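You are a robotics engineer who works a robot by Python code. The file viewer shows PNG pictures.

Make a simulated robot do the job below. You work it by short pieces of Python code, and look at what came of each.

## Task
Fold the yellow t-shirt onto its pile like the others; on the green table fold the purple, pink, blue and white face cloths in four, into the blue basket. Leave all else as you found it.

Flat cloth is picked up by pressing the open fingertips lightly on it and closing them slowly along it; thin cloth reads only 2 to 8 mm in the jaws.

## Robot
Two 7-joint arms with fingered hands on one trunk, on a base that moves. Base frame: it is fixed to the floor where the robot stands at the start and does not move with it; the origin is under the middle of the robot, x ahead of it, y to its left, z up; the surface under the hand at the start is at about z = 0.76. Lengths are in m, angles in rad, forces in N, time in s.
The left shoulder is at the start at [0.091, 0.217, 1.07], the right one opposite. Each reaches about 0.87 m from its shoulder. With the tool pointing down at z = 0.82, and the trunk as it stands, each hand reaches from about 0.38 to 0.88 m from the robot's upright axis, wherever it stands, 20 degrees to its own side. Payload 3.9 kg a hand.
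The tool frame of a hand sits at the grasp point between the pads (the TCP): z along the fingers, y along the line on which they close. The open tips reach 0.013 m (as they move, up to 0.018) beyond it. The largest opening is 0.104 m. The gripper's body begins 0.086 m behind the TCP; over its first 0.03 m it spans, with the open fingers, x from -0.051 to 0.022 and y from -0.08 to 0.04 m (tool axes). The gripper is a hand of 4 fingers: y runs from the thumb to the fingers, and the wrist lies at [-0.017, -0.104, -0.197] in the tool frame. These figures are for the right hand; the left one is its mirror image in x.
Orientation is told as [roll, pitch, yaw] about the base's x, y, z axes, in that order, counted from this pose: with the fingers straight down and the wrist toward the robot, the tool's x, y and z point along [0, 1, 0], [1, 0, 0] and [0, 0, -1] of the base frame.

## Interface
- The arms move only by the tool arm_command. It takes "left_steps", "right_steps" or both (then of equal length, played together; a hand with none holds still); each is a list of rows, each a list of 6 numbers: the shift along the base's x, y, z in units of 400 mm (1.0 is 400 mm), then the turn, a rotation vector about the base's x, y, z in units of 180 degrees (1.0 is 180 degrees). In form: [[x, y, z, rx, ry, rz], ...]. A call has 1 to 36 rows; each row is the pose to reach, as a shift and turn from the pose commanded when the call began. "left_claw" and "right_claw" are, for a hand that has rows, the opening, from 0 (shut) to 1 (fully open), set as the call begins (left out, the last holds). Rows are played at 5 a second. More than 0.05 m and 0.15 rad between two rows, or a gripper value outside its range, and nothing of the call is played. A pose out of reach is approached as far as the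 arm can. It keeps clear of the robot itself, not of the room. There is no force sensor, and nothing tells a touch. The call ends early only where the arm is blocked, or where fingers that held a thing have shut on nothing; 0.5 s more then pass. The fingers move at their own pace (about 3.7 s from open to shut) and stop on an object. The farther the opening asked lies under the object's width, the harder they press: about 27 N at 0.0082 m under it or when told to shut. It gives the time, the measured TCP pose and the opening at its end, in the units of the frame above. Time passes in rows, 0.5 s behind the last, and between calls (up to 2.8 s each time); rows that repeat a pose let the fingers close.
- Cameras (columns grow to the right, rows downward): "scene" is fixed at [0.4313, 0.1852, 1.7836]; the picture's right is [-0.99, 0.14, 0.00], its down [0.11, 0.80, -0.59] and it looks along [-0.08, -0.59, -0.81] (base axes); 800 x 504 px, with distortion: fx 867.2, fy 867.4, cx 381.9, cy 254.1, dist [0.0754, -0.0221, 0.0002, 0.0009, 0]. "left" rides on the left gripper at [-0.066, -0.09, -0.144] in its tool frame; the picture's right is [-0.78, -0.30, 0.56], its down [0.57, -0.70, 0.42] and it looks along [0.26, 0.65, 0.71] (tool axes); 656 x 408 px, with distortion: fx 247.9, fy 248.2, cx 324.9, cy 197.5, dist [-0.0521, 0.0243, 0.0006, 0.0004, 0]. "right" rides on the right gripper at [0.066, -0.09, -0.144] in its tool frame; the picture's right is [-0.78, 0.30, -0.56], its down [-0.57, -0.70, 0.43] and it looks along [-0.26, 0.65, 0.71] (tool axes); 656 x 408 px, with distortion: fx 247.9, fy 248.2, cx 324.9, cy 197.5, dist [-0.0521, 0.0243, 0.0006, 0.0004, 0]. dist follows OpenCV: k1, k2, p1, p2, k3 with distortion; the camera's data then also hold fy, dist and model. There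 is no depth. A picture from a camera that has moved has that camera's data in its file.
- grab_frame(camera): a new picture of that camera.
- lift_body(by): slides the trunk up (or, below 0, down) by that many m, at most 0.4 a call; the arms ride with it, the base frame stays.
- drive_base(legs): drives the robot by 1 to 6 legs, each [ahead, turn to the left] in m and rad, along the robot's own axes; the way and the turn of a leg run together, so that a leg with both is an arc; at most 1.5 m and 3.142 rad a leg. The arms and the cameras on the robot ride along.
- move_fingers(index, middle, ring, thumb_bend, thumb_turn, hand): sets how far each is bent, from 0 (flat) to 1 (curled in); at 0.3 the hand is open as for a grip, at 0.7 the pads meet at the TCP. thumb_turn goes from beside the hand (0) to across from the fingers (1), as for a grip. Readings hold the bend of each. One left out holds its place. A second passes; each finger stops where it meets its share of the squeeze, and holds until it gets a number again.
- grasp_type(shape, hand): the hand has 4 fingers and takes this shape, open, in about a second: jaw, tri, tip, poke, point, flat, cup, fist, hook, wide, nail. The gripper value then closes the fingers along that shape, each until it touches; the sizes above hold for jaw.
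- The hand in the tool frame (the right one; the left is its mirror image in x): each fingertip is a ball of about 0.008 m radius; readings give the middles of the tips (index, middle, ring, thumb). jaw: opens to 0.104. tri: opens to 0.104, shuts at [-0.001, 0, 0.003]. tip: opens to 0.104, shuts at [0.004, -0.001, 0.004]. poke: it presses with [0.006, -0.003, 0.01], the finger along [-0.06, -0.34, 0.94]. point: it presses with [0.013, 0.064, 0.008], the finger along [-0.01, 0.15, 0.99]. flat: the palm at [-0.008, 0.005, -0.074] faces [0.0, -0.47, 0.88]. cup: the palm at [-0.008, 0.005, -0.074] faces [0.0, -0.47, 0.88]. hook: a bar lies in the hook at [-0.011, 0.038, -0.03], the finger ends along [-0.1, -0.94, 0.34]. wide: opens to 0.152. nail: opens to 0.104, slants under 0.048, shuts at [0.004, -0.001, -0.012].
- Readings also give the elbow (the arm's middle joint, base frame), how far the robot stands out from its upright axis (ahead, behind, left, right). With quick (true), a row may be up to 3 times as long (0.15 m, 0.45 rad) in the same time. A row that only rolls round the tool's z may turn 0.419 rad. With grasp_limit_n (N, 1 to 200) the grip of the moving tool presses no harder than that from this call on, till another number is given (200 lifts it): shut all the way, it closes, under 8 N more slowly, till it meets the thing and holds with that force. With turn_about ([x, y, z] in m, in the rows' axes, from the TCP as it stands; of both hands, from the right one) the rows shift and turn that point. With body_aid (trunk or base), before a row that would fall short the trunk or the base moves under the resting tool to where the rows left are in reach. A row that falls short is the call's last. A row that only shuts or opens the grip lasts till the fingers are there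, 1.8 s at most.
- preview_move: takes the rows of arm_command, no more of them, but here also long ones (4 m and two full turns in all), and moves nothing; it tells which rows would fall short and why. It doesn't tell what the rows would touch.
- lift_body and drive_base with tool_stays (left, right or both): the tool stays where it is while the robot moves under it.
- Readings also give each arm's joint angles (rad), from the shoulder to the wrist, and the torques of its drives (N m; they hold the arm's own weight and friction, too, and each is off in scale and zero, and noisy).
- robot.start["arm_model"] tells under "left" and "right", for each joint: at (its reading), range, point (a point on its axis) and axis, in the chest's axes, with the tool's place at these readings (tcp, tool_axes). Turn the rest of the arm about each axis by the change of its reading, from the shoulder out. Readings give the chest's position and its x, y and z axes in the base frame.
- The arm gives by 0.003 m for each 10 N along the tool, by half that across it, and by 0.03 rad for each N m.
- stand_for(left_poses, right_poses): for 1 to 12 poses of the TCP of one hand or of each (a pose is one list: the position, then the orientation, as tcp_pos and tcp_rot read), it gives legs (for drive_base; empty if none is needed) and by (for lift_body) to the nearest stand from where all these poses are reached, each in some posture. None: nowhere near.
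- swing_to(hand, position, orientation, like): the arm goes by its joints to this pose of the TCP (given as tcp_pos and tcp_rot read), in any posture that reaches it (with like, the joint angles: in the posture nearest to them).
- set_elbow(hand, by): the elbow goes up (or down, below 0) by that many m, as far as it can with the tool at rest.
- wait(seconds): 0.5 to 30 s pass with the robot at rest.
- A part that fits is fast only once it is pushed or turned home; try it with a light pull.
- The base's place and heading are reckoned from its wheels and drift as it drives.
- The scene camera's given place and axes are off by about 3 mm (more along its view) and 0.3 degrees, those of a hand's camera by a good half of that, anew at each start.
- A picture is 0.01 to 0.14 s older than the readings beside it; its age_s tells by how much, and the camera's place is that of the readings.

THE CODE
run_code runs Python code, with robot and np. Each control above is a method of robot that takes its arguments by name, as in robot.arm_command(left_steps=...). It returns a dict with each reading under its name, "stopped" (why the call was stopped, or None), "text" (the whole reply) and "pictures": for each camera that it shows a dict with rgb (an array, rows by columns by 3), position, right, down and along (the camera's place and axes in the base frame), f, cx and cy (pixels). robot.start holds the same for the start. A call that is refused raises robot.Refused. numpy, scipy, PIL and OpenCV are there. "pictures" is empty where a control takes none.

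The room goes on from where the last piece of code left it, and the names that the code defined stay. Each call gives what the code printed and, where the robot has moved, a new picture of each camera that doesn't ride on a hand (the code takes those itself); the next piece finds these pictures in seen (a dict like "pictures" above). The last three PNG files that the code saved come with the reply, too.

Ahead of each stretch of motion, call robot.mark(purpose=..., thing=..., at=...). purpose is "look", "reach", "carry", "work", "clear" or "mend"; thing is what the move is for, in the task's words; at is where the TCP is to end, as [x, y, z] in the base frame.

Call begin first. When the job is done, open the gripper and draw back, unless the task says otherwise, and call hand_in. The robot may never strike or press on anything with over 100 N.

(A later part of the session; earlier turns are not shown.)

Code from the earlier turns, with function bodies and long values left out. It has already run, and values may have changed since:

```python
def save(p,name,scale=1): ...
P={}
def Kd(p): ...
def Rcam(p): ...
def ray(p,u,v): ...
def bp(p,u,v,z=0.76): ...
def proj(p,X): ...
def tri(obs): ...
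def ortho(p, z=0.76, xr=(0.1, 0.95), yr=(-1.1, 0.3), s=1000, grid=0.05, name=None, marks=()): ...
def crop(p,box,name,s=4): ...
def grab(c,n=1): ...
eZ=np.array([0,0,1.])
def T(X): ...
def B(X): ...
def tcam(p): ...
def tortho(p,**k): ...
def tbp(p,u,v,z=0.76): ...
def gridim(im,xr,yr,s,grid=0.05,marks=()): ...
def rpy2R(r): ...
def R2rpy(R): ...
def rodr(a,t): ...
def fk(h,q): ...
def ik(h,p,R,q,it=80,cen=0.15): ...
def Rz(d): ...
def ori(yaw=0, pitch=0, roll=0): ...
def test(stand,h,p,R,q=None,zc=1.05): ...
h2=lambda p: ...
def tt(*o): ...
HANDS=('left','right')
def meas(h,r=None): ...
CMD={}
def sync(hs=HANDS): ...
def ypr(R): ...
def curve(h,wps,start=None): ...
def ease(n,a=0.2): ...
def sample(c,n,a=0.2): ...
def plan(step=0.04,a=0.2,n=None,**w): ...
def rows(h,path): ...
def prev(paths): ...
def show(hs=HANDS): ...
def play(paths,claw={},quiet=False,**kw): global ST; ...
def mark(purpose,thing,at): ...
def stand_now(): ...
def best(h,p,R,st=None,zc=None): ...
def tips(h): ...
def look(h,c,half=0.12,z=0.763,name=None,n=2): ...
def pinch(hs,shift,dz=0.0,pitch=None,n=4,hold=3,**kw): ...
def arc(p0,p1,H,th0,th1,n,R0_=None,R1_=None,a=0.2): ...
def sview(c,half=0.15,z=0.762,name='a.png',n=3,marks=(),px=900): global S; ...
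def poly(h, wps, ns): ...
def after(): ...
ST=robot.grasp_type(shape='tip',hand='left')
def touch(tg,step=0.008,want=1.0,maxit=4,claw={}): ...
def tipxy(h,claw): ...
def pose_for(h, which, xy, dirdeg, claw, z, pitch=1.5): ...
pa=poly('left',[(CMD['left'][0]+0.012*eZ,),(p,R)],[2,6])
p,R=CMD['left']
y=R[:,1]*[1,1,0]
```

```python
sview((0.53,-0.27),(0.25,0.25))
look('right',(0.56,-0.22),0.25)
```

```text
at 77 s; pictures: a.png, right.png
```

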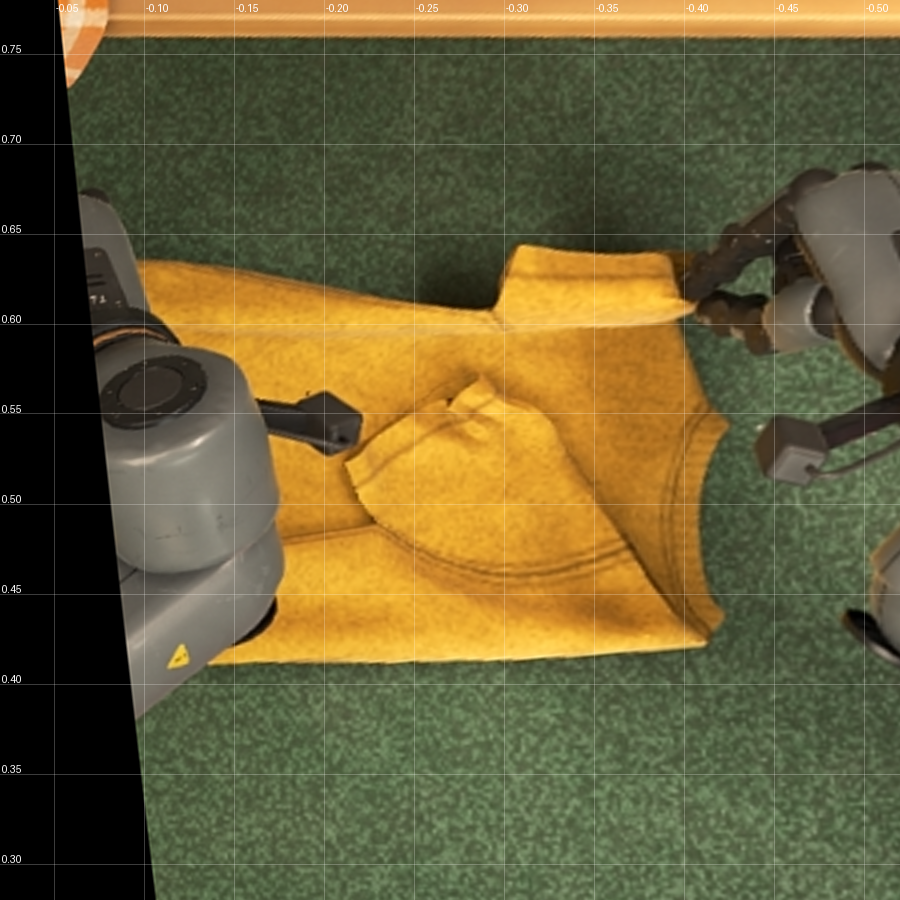

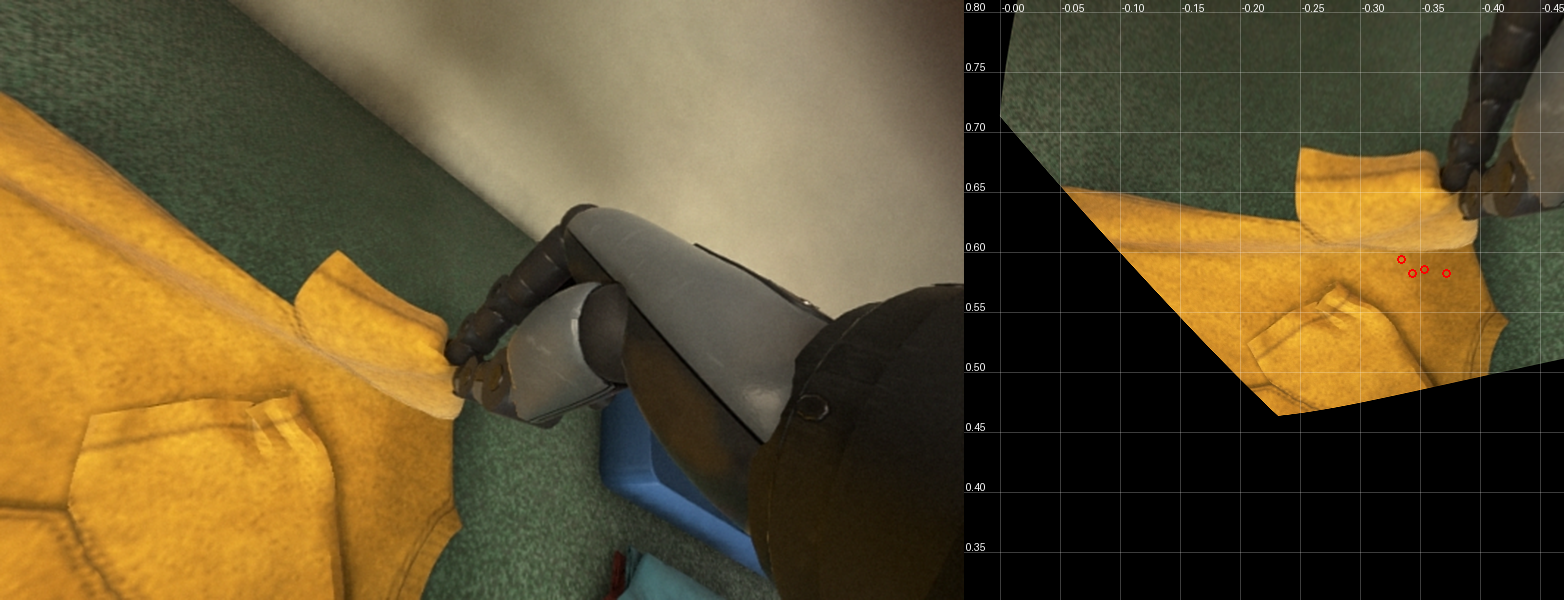

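```python
mark('work','yellow t-shirt',(0.497,-0.334,0.79))
pa={'right':poly('right',[((0.58,-0.34,0.866),),((0.515,-0.335,0.798),ori(0,1.5)),((0.497,-0.334,0.79),)],[1,6,2]),
    'left':poly('left',[((0.597,-0.017,0.805),),((0.577,-0.021,0.79),),((0.571,-0.021,0.787),)],[1,6,2])}
play(pa)
look('left',(0.56,-0.08),0.15);look('right',(0.53,-0.28),0.2)
sview((0.53,-0.27),(0.25,0.25))
```

```text
right p [ 0.4967 -0.3341  0.7898] err [-0.3 -0.1 -0.2] ypr [-0.   1.4  0.1] gap 0.0 bend [0.7, 1.0, 1.0, 0.7, 1.0] 
    q [ 0.83  0.99 -1.09  2.23  0.51 -1.43  1.41] tau [14.4  3.1 10.1  1.7 -0.9  0.3 -0.1] elb [ 0.24 -0.67  0.96]
left p [ 0.5712 -0.0214  0.7875] err [ 0.2 -0.4  0.5] ypr [10.   0.8  0.2] gap 0.0101 bend [0.71, 1.0, 1.0, 0.66, 1.0] 
    q [ 0.84  1.18 -1.03  2.    0.67 -1.21  1.29] tau [10.5  4.6  6.9  0.8 -1.8  0.3  0.1] elb [0.2  0.21 1.  ]
t 78.8 chest z 1.0497 stopped None
at 79 s; pictures: scene, left.png, right.png, a.png
```

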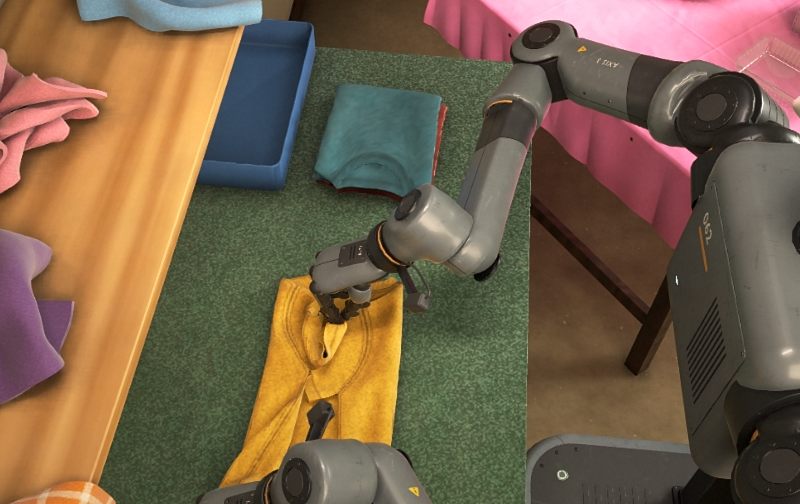

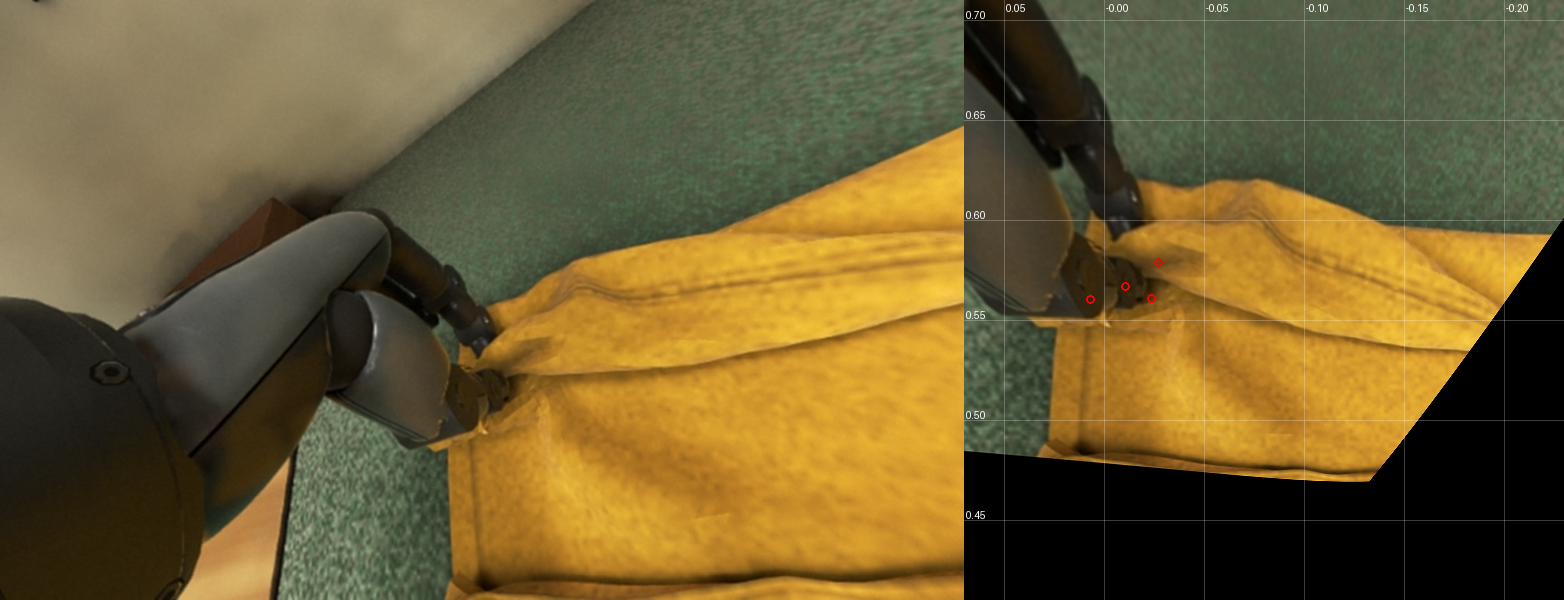

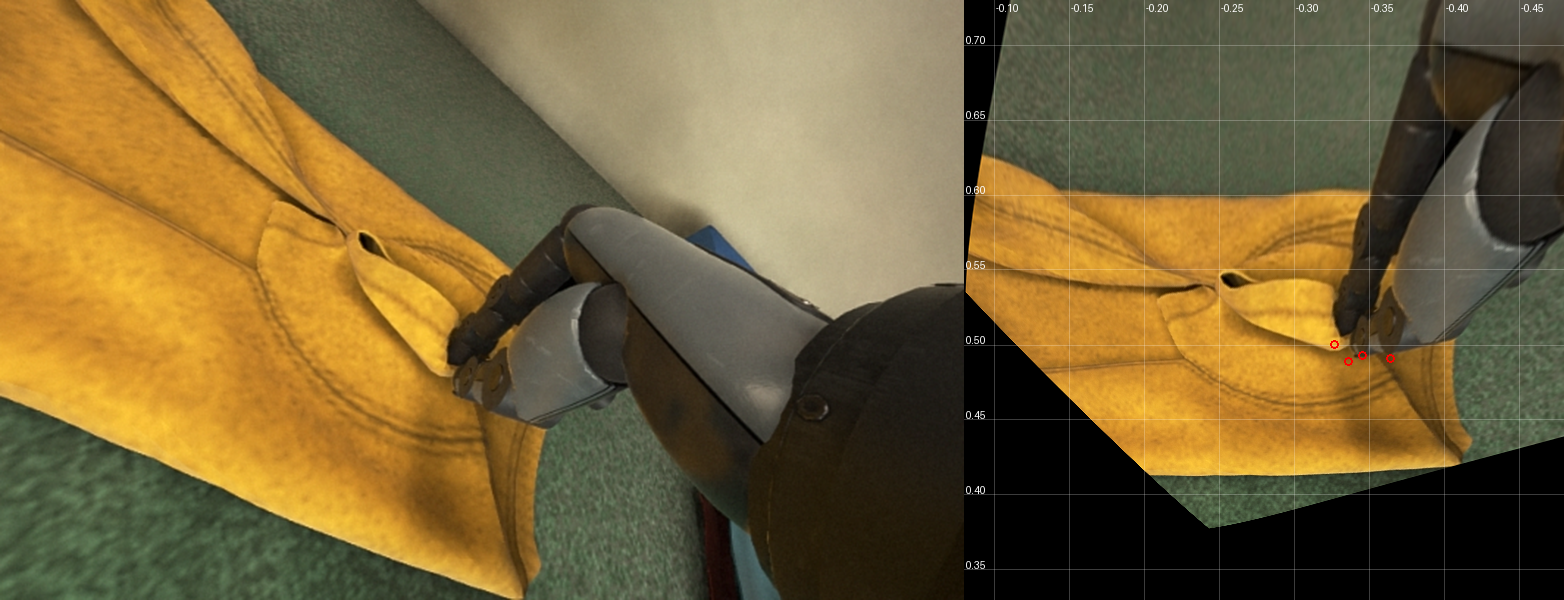

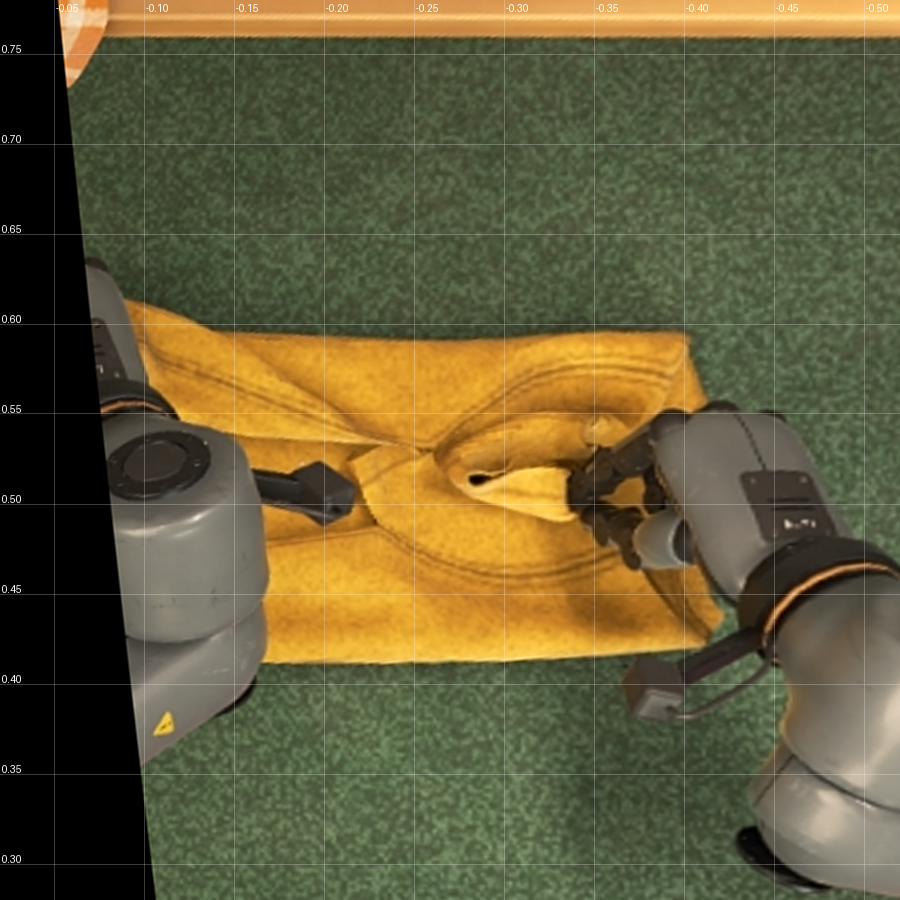

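```python
mark('work','yellow t-shirt',(0.53,-0.02,0.788))
play({'left':poly('left',[((0.55,-0.02,0.792),),((0.53,-0.02,0.788),)],[3,3])})
look('left',(0.54,-0.06),0.15); crop(P['left'],(240,130,480,330),'c.png',5)
```

```text
left p [ 0.5298 -0.0203  0.7883] err [-0.2 -0.3  0.3] ypr [10.   0.9  0.2] gap 0.0101 bend [0.71, 1.0, 1.0, 0.66, 1.0] 
    q [ 0.76  1.27 -1.01  2.16  0.64 -1.23  1.35] tau [ 9.4  4.8  5.5  0.9 -1.7  0.1  0. ] elb [0.18 0.23 1.  ]
t 80.5 chest z 1.0497 stopped None
at 81 s; pictures: scene, left.png, c.png
```

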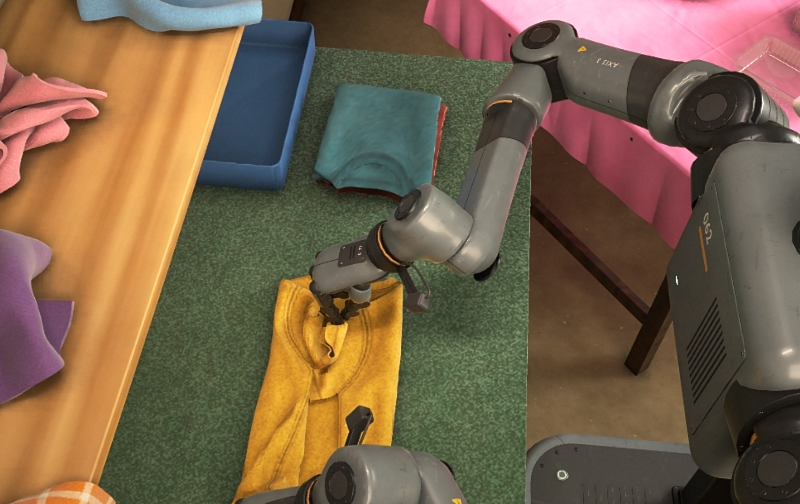

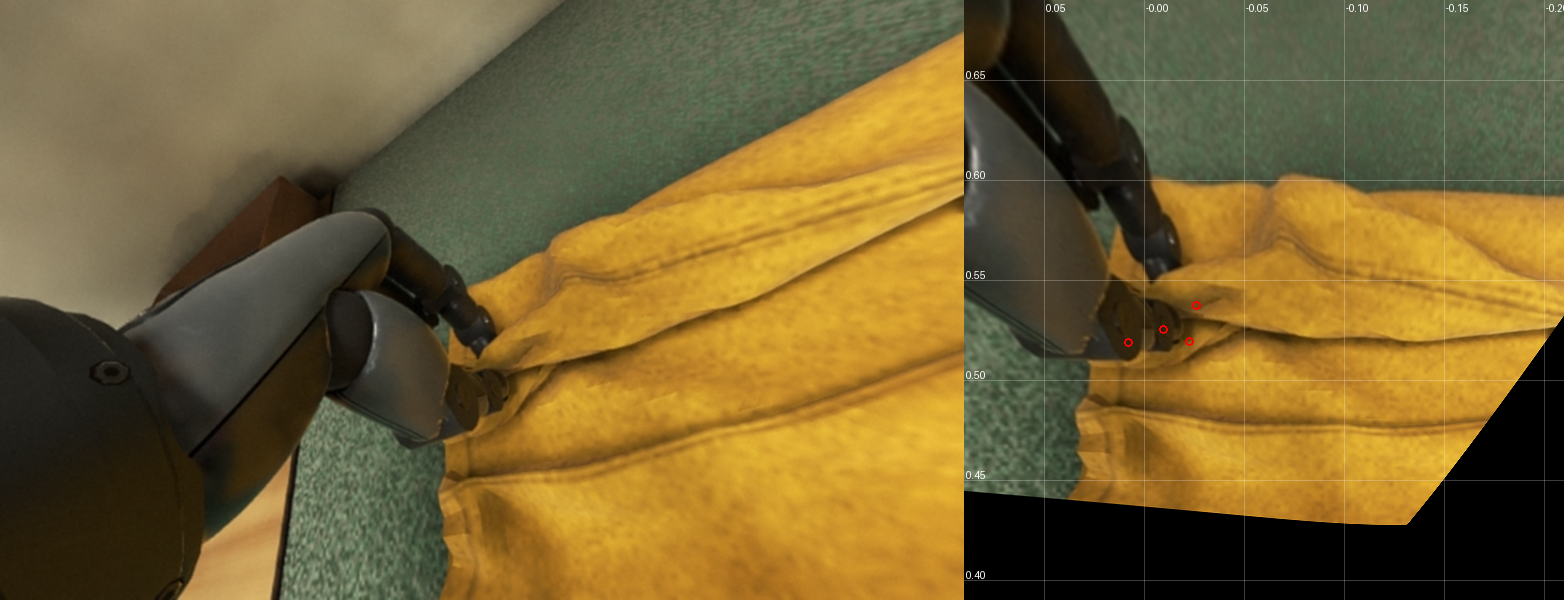

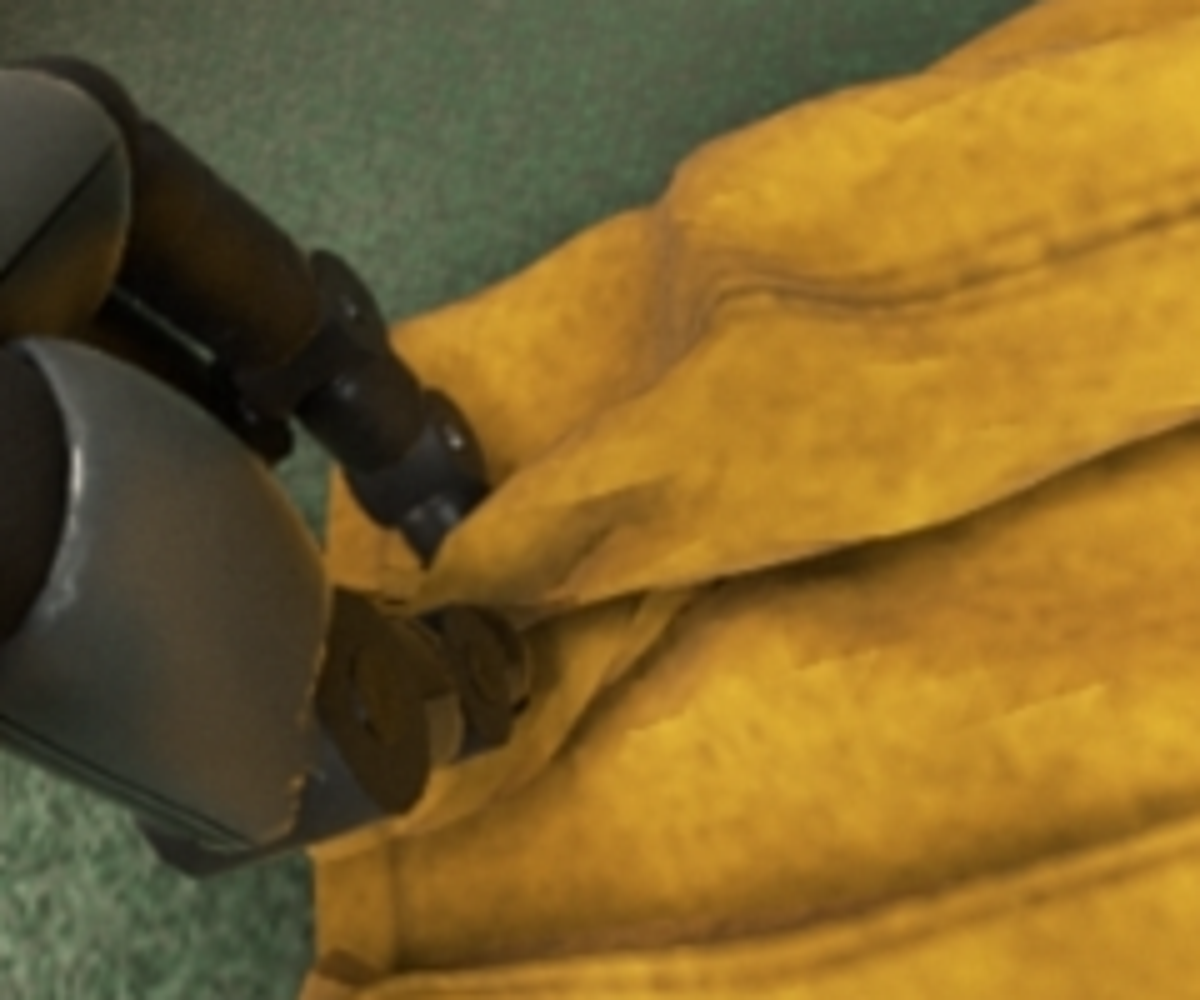

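```python
mark('clear','yellow t-shirt',(0.44,-0.345,0.84))
pa={'right':poly('right',[((0.482,-0.334,0.788),),((0.44,-0.334,0.787),),((0.43,-0.35,0.84),ori(20,1))],[5,4,4]),
    'left':poly('left',[((0.518,-0.018,0.787),),((0.487,-0.012,0.787),),((0.48,-0.03,0.85),ori(-10,1))],[5,4,4])}
r=prev(pa)
if 'every row' in r['text']:
    play(pa,claw=dict(left=0.38,right=0.38))
    look('left',(0.52,-0.08),0.15);look('right',(0.50,-0.28),0.2)
    sview((0.53,-0.27),(0.25,0.25))
```

```text
preview 13 rows: every row is in reach
left fingertips at the last pose, as now bent (base frame): [[0.46, -0.158, 0.848], [0.459, -0.138, 0.907], [0.464, -0.119, 0.914], [0.447, -0.144, 0.848]]
right fingertips at the last pose, as now bent (base frame): [[0.332, -0.439, 0.836], [0.327, -0.457, 0.898], [0.327, -0.476, 0.904], [0.322, -0.449, 0.837]]
right p [ 0.4293 -0.3496  0.8397] err [-0.7  0.4 -0.3] ypr [20.1  0.8  0.1] gap 0.0386 bend [0.55, 0.93, 0.95, 0.55, 1.0] 
    q [ 0.56  1.12 -0.73  2.51  0.69 -1.39  1.  ] tau [11.5  3.6  9.   1.8 -0.8  0.5 -0.1] elb [ 0.18 -0.71  0.95]
left p [ 0.4804 -0.0307  0.8497] err [ 0.4 -0.7 -0.3] ypr [-10.2   1.2  -0.1] gap 0.0396 bend [0.55, 0.93, 0.95, 0.55, 1.0] 
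    q [ 0.77  1.57 -0.9   2.39  0.92 -0.99  1.05] tau [ 7.4  5.6  6.8  0.  -1.6  0.5  0.1] elb [0.13 0.25 1.07]
t 83.8 chest z 1.0498 stopped None
at 84 s; pictures: scene, left.png, right.png, a.png
```

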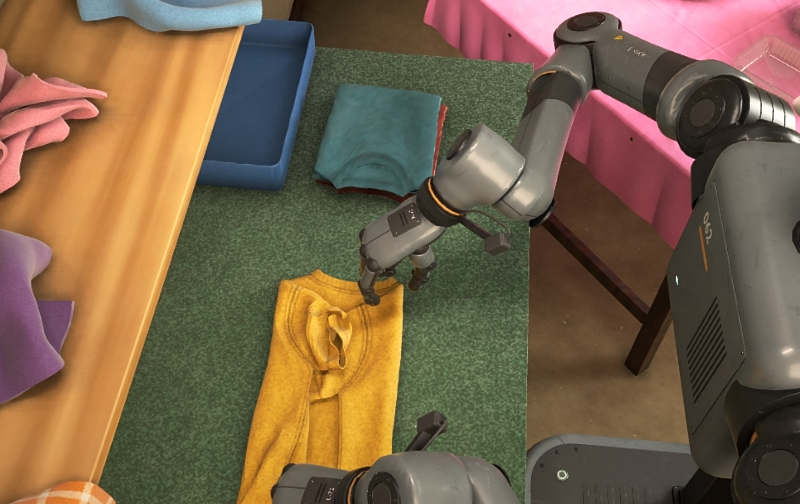

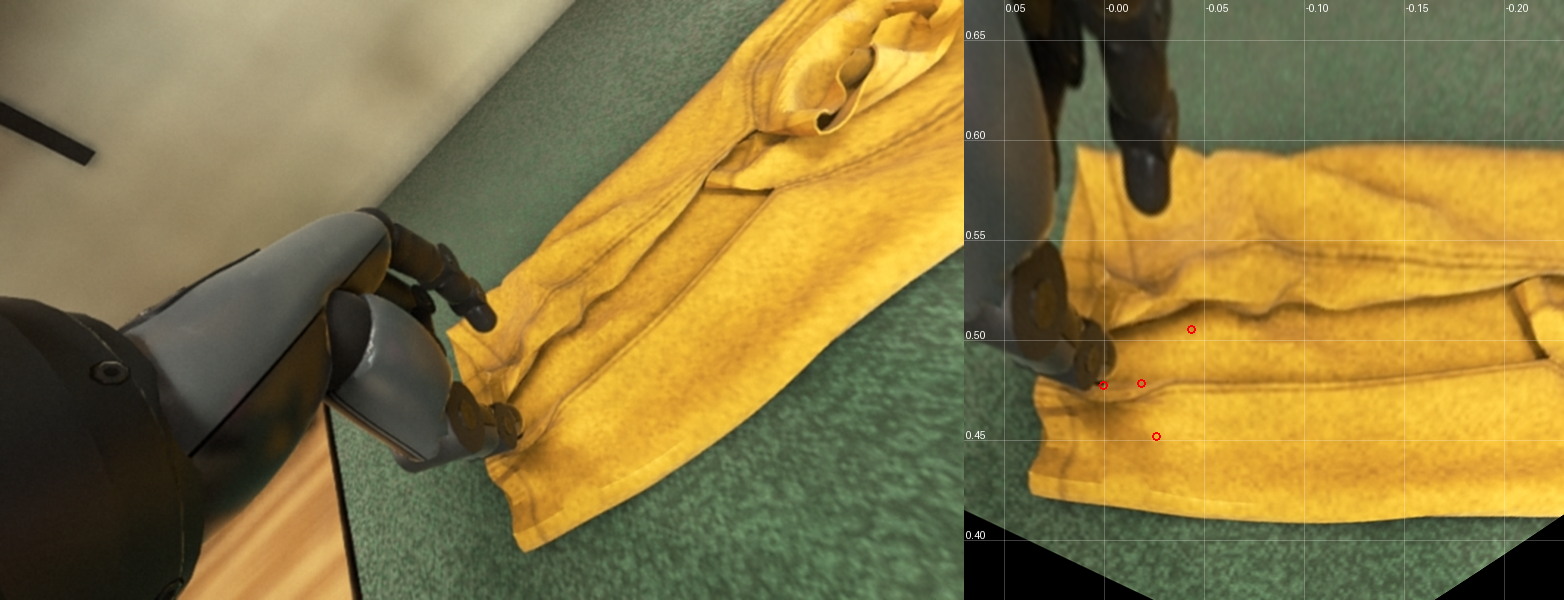

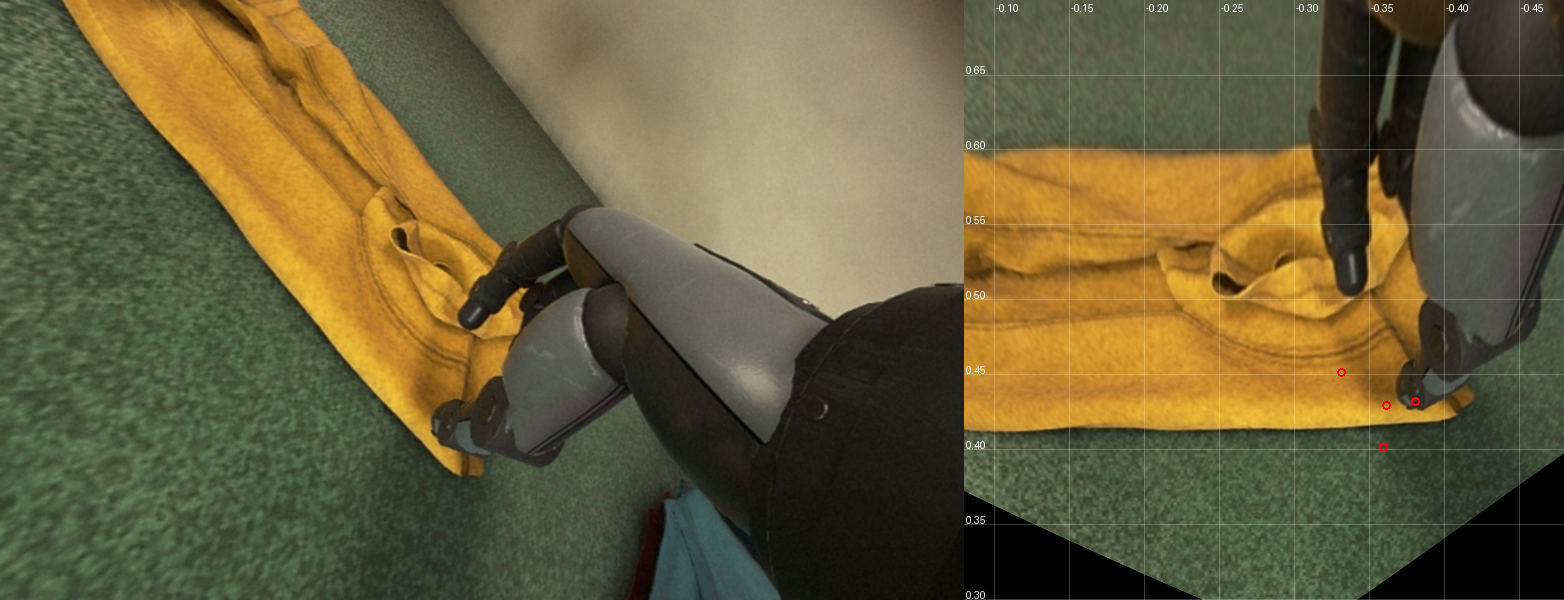

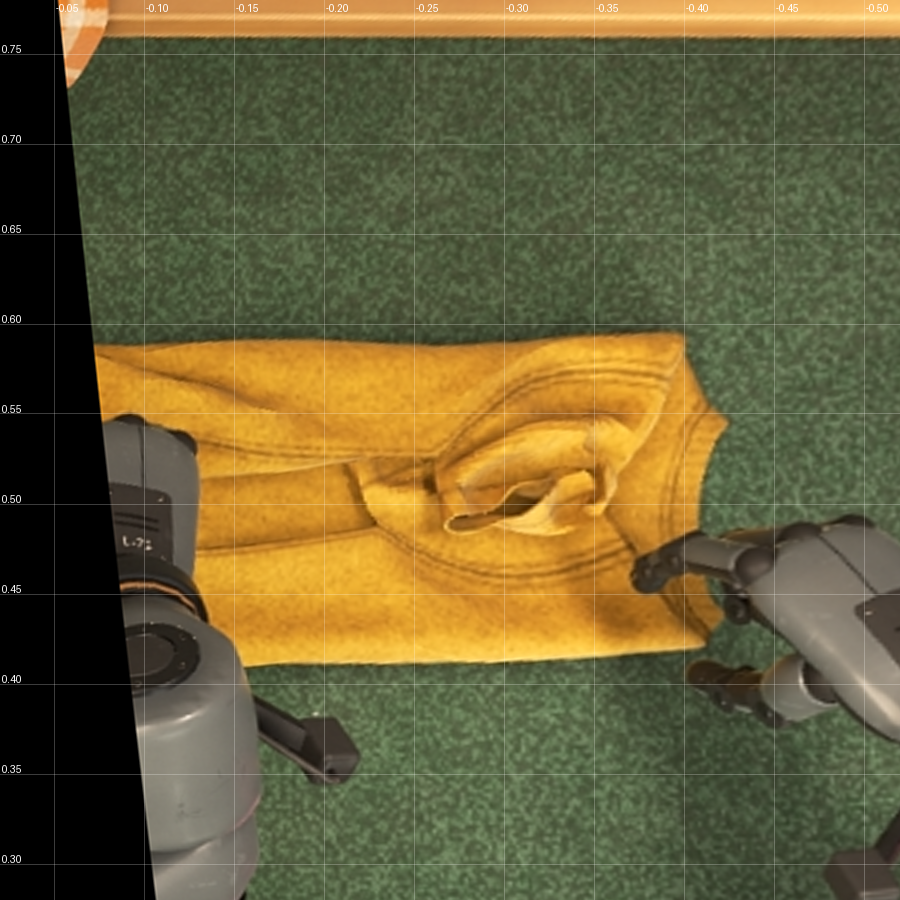

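```python
mark('mend','yellow t-shirt',(0.497,-0.318,0.783))
pa=plan(step=0.018,right=[((0.49,-0.322,0.825),ori(2,1)),((0.497,-0.318,0.783),ori(0,1))])
play(pa)
pinch(['right'],0.0,n=3,hold=5,grasp_limit_n=8)
print(ST['right_fingertips'])
play({'right':poly('right',[((0.48,-0.319,0.79),),((0.455,-0.32,0.785),)],[3,3])})
look('right',(0.50,-0.30),0.12)
sview((0.51,-0.3),0.14)
```

```text
right p [ 0.4963 -0.3182  0.7829] err [-0.7 -0.2 -0.1] ypr [-0.   0.8 -0. ] gap 0.0386 bend [0.55, 0.93, 0.95, 0.55, 1.0] 
    q [ 0.7   0.82 -0.97  2.17  0.41 -1.54  1.29] tau [13.3  2.7  9.2  3.4 -1.   0.4 -0.1] elb [ 0.23 -0.64  0.91]
t 86.2 chest z 1.0498 stopped None
right p [ 0.4961 -0.3182  0.7831] err [-0.9 -0.2  0.1] ypr [-0.   0.8 -0. ] gap 0.0 bend [0.7, 1.0, 1.0, 0.7, 1.0] 
    q [ 0.7   0.82 -0.97  2.17  0.41 -1.54  1.29] tau [13.6  2.3  9.4  3.  -0.9  0.3 -0.1] elb [ 0.23 -0.64  0.91]
t 89.6 chest z 1.0498 stopped None
[[0.0077, 0.0008, 0.0032], [-0.0104, -0.0013, -0.0579], [-0.0298, -0.0037, -0.0658], [-0.0035, -0.0099, 0.003]]
right p [ 0.4541 -0.3203  0.7849] err [-0.9 -0.3 -0.1] ypr [-0.   0.8 -0. ] gap 0.0 bend [0.7, 1.0, 1.0, 0.7, 1.0] 
    q [ 0.64  0.87 -0.99  2.31  0.37 -1.6   1.35] tau [12.1  2.   8.6  3.4 -1.   0.3 -0.1] elb [ 0.22 -0.65  0.91]
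t 91.3 chest z 1.0501 stopped None
at 93 s; pictures: scene, right.png, a.png
```

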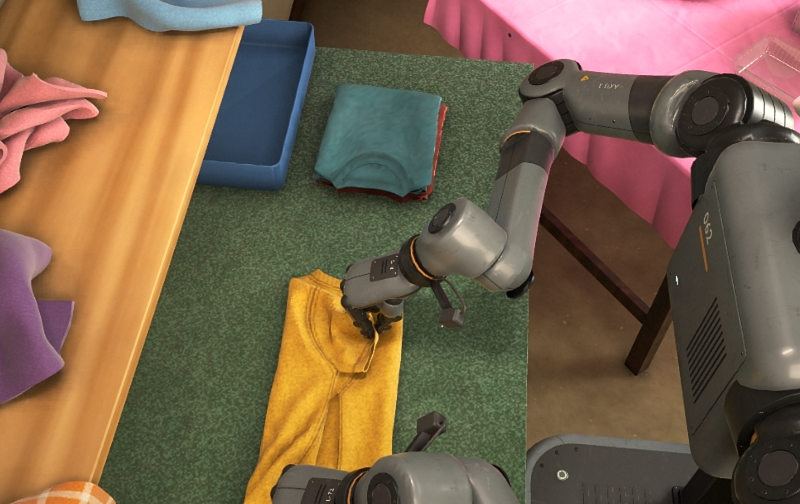

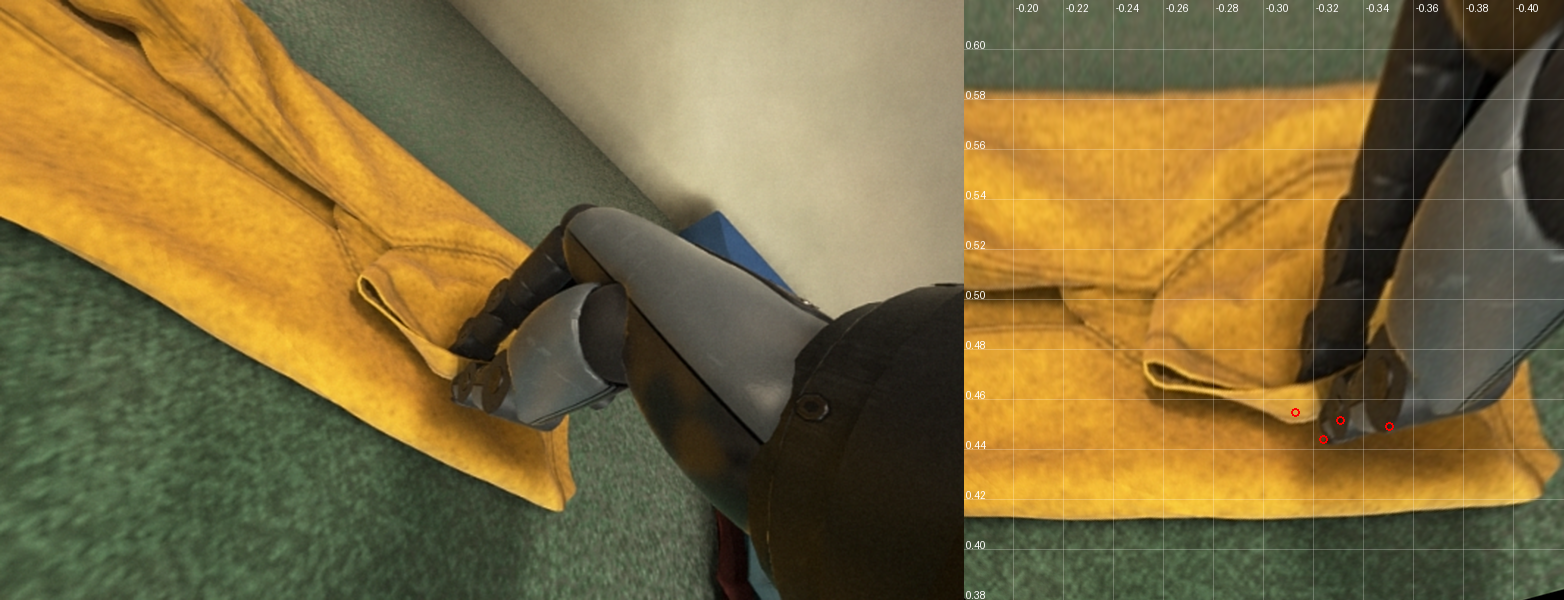

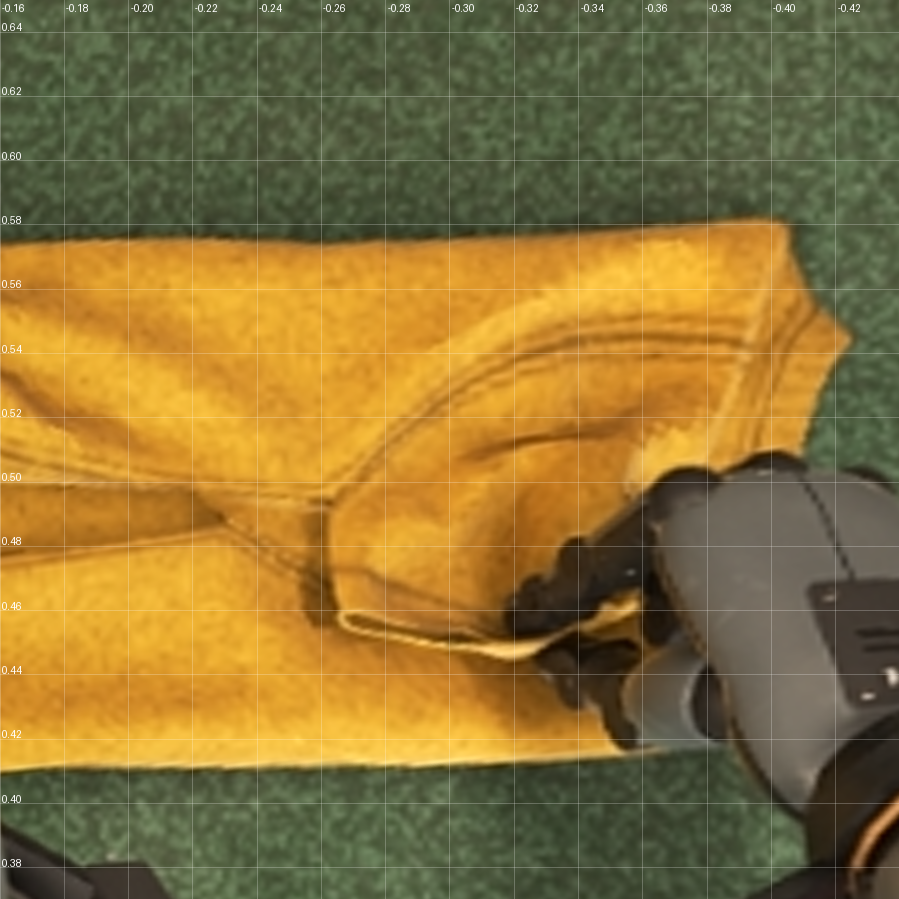

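```python
mark('clear','yellow t-shirt',(0.425,-0.325,0.783))
pr_=poly('right',[((0.44,-0.32,0.783),),((0.428,-0.32,0.783),)],[5,2])
pl_=plan(n=7,a=0.01,left=[((0.52,-0.10,0.86),ori(-35,1))])['left']
play({'right':pr_,'left':pl_},claw=dict(left=0.42,right=0.42),quiet=True)
pR,RR=pose_for('right','thumb',(0.437,-0.410),80,0.42,0.805,pitch=1)
pL,RL=pose_for('left','index',(0.564,-0.397),-80,0.42,0.805,pitch=1)
print(pR,ypr(RR),pL,ypr(RL))
pa=plan(right=[((0.44,-0.335,0.825),ori(25,1)),(pR,RR)],left=[((0.55,-0.27,0.845),RL),(pL,RL)])
r=prev(pa)
if 'every row' in r['text']:
    mark('reach','yellow t-shirt',pR)
    play(pa); print(tips('left'),tips('right'))
    look('left',(0.53,-0.36));look('right',(0.47,-0.36))
```

```text
[ 0.4468 -0.3819  0.805 ] [70.8039  1.      0.    ] [ 0.5635 -0.3666  0.805 ] [-70.8039   1.      -0.    ]
preview 13 rows: every row is in reach
left fingertips at the last pose, as now bent (base frame): [[0.447, -0.525, 0.802], [0.465, -0.491, 0.851], [0.483, -0.485, 0.859], [0.452, -0.466, 0.802]]
right fingertips at the last pose, as now bent (base frame): [[0.346, -0.452, 0.802], [0.344, -0.491, 0.85], [0.358, -0.504, 0.859], [0.32, -0.507, 0.803]]
right p [ 0.4461 -0.3812  0.8052] err [-0.6  0.6  0.2] ypr [70.7  1.2  0.2] gap 0.0444 bend [0.54, 0.93, 0.95, 0.51, 1.0] 
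    q [ 0.58  1.29 -0.64  2.24  1.54 -0.98 -0.27] tau [12.1  4.8 10.2  0.5 -0.4  0.9 -0.1] elb [ 0.17 -0.73  1.  ]
left p [ 0.5632 -0.3671  0.8052] err [-0.3 -0.5  0.2] ypr [-70.7   1.1   0.1] gap 0.043 bend [0.54, 0.93, 0.95, 0.54, 1.0] 
    q [ 1.25  0.46 -1.14  1.46  1.37 -0.95 -0.09] tau [13.2  2.5  6.   1.8 -1.1  1.1  0.1] elb [0.33 0.02 0.99]
t 98.1 chest z 1.0503 stopped None
[[ 0.5638 -0.3966  0.8026]
 [ 0.5722 -0.3595  0.8508]
 [ 0.5886 -0.3495  0.8592]
 [ 0.5534 -0.3386  0.8024]] [[ 0.4473 -0.3506  0.8017]
 [ 0.4549 -0.3891  0.8506]
 [ 0.4721 -0.3987  0.8582]
 [ 0.4356 -0.4114  0.8028]]
at 98 s; pictures: scene, left.png, right.png
```

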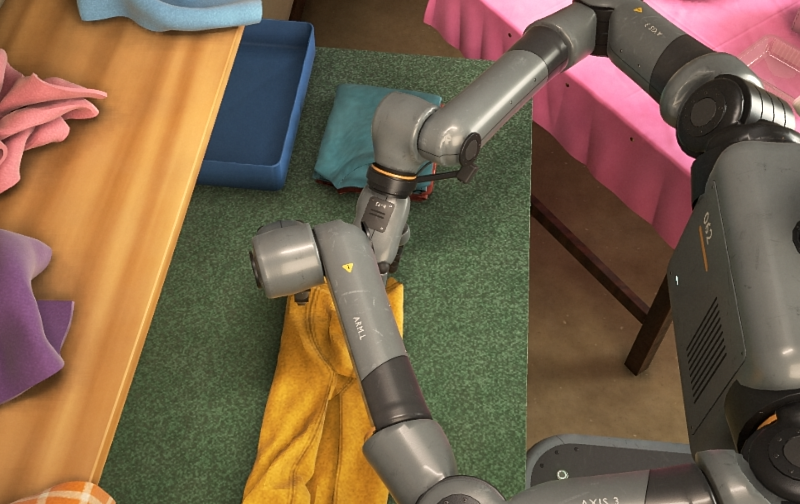

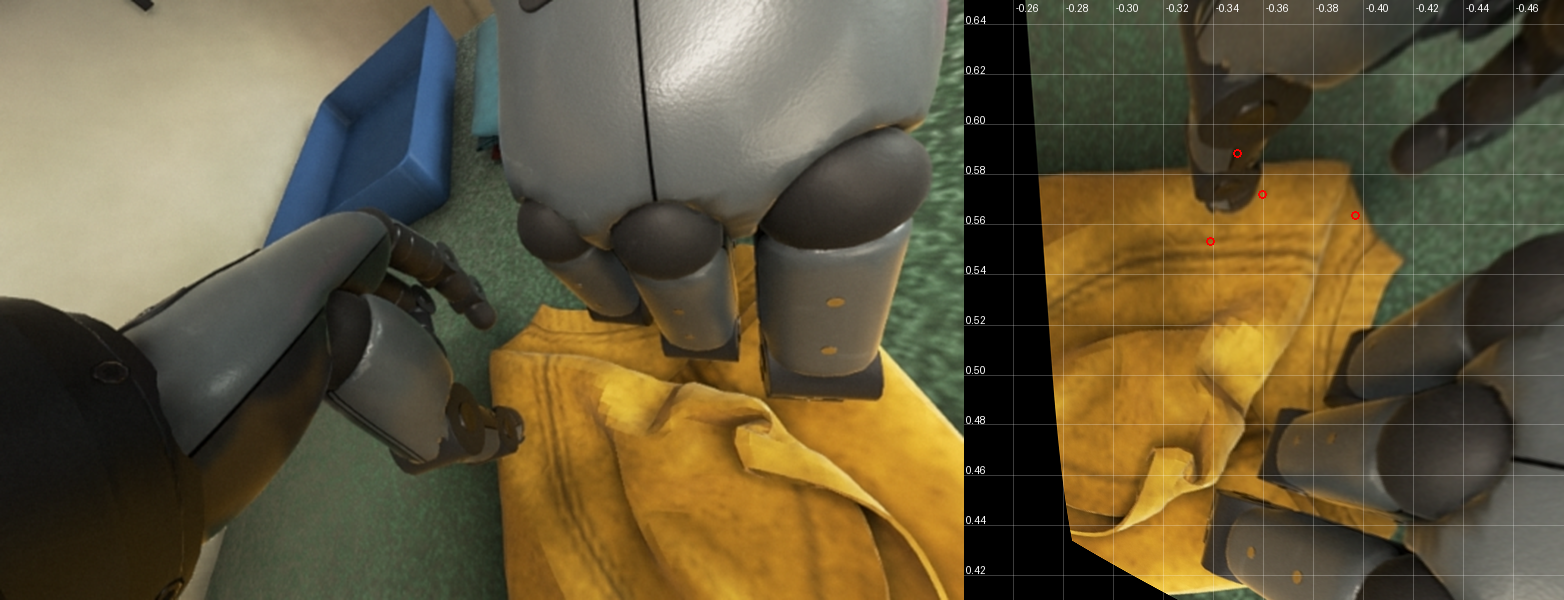

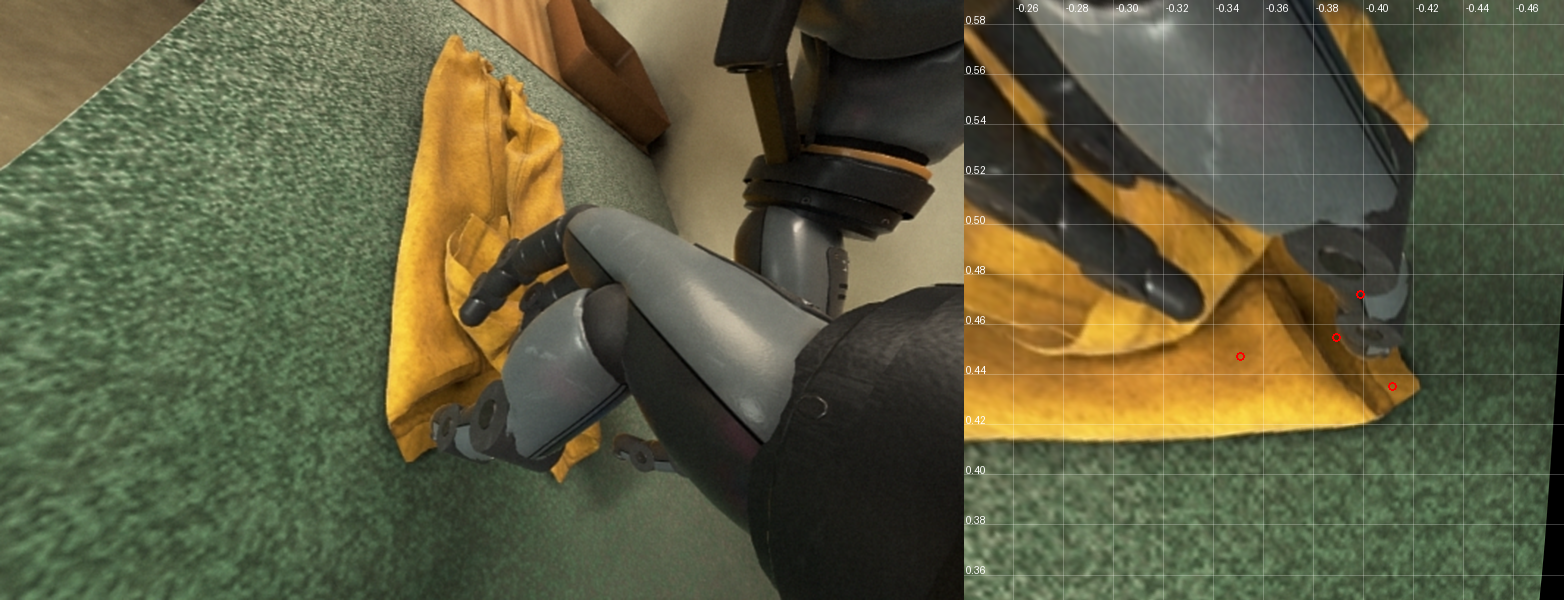

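```python
touch(dict(left=(CMD['left'][0]*[1,1,0]+[0.004,0,0.774],CMD['left'][1]),right=(CMD['right'][0]*[1,1,0]+[-0.003,0.001,0.772],CMD['right'][1])),want=1.6)
mark('work','yellow t-shirt',CMD['right'][0])
pinch(HANDS,dict(left=-0.014,right=0.014),dz=-0.0012,n=7,hold=3,grasp_limit_n=8)
print(ST['left_fingertips'],ST['right_fingertips'])
look('left',(0.53,-0.36));look('right',(0.47,-0.36))
```

```text
z {'left': (np.float64(0.774), np.float64(1.6)), 'right': (np.float64(0.772), np.float64(1.0))}
  z {'left': (np.float64(0.7728), np.float64(2.5)), 'right': (np.float64(0.7708), np.float64(2.4))}
left p [ 0.567  -0.3668  0.7753] err [-0.5 -0.2  2.5] ypr [-70.7   1.    0.2] gap 0.0434 bend [0.54, 0.93, 0.95, 0.54, 1.0] 
    q [ 1.23  0.44 -1.18  1.41  1.36 -0.9  -0.12] tau [12.9  1.8  5.4  0.6 -0.7  0.6  0. ] elb [0.32 0.01 0.99]
right p [ 0.4436 -0.3803  0.7732] err [-0.2  0.5  2.4] ypr [70.7  1.4  0.1] gap 0.042 bend [0.54, 0.93, 0.95, 0.51, 1.0] 
    q [ 0.54  1.26 -0.69  2.22  1.47 -0.93 -0.29] tau [ 9.8  5.2  8.2  1.2 -0.3  0.4 -0.2] elb [ 0.16 -0.73  0.98]
t 100.2 chest z 1.0507 stopped None
left p [ 0.5621 -0.3528  0.775 ] err [-0.7  0.6  3.4] ypr [-70.6   1.    0.3] gap 0.0 bend [0.71, 0.96, 0.98, 0.67, 1.0] 
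    q [ 1.21  0.48 -1.17  1.46  1.35 -0.9  -0.11] tau [11.   2.   4.9  1.1 -0.9  1.  -0. ] elb [0.32 0.03 0.98]
right p [ 0.4471 -0.3661  0.7739] err [-1.3  1.5  4.3] ypr [70.7  1.4  0.1] gap 0.0 bend [0.67, 0.93, 0.95, 0.7, 1.0] 
    q [ 0.57  1.21 -0.72  2.21  1.43 -0.95 -0.26] tau [10.1  4.4  7.2  0.6 -0.5  0.2 -0.2] elb [ 0.17 -0.72  0.98]
t 102.8 chest z 1.0505 stopped None
[[-0.007, 0.0009, 0.0028], [0.0112, -0.003, -0.0498], [0.03, -0.007, -0.059], [0.0018, -0.0127, 0.0038]] [[0.0081, 0.011, 0.0035], [-0.0109, -0.0037, -0.0465], [-0.0296, -0.0074, -0.0557], [-0.0012, -0.0087, 0.0042]]
at 104 s; pictures: scene, left.png, right.png
```

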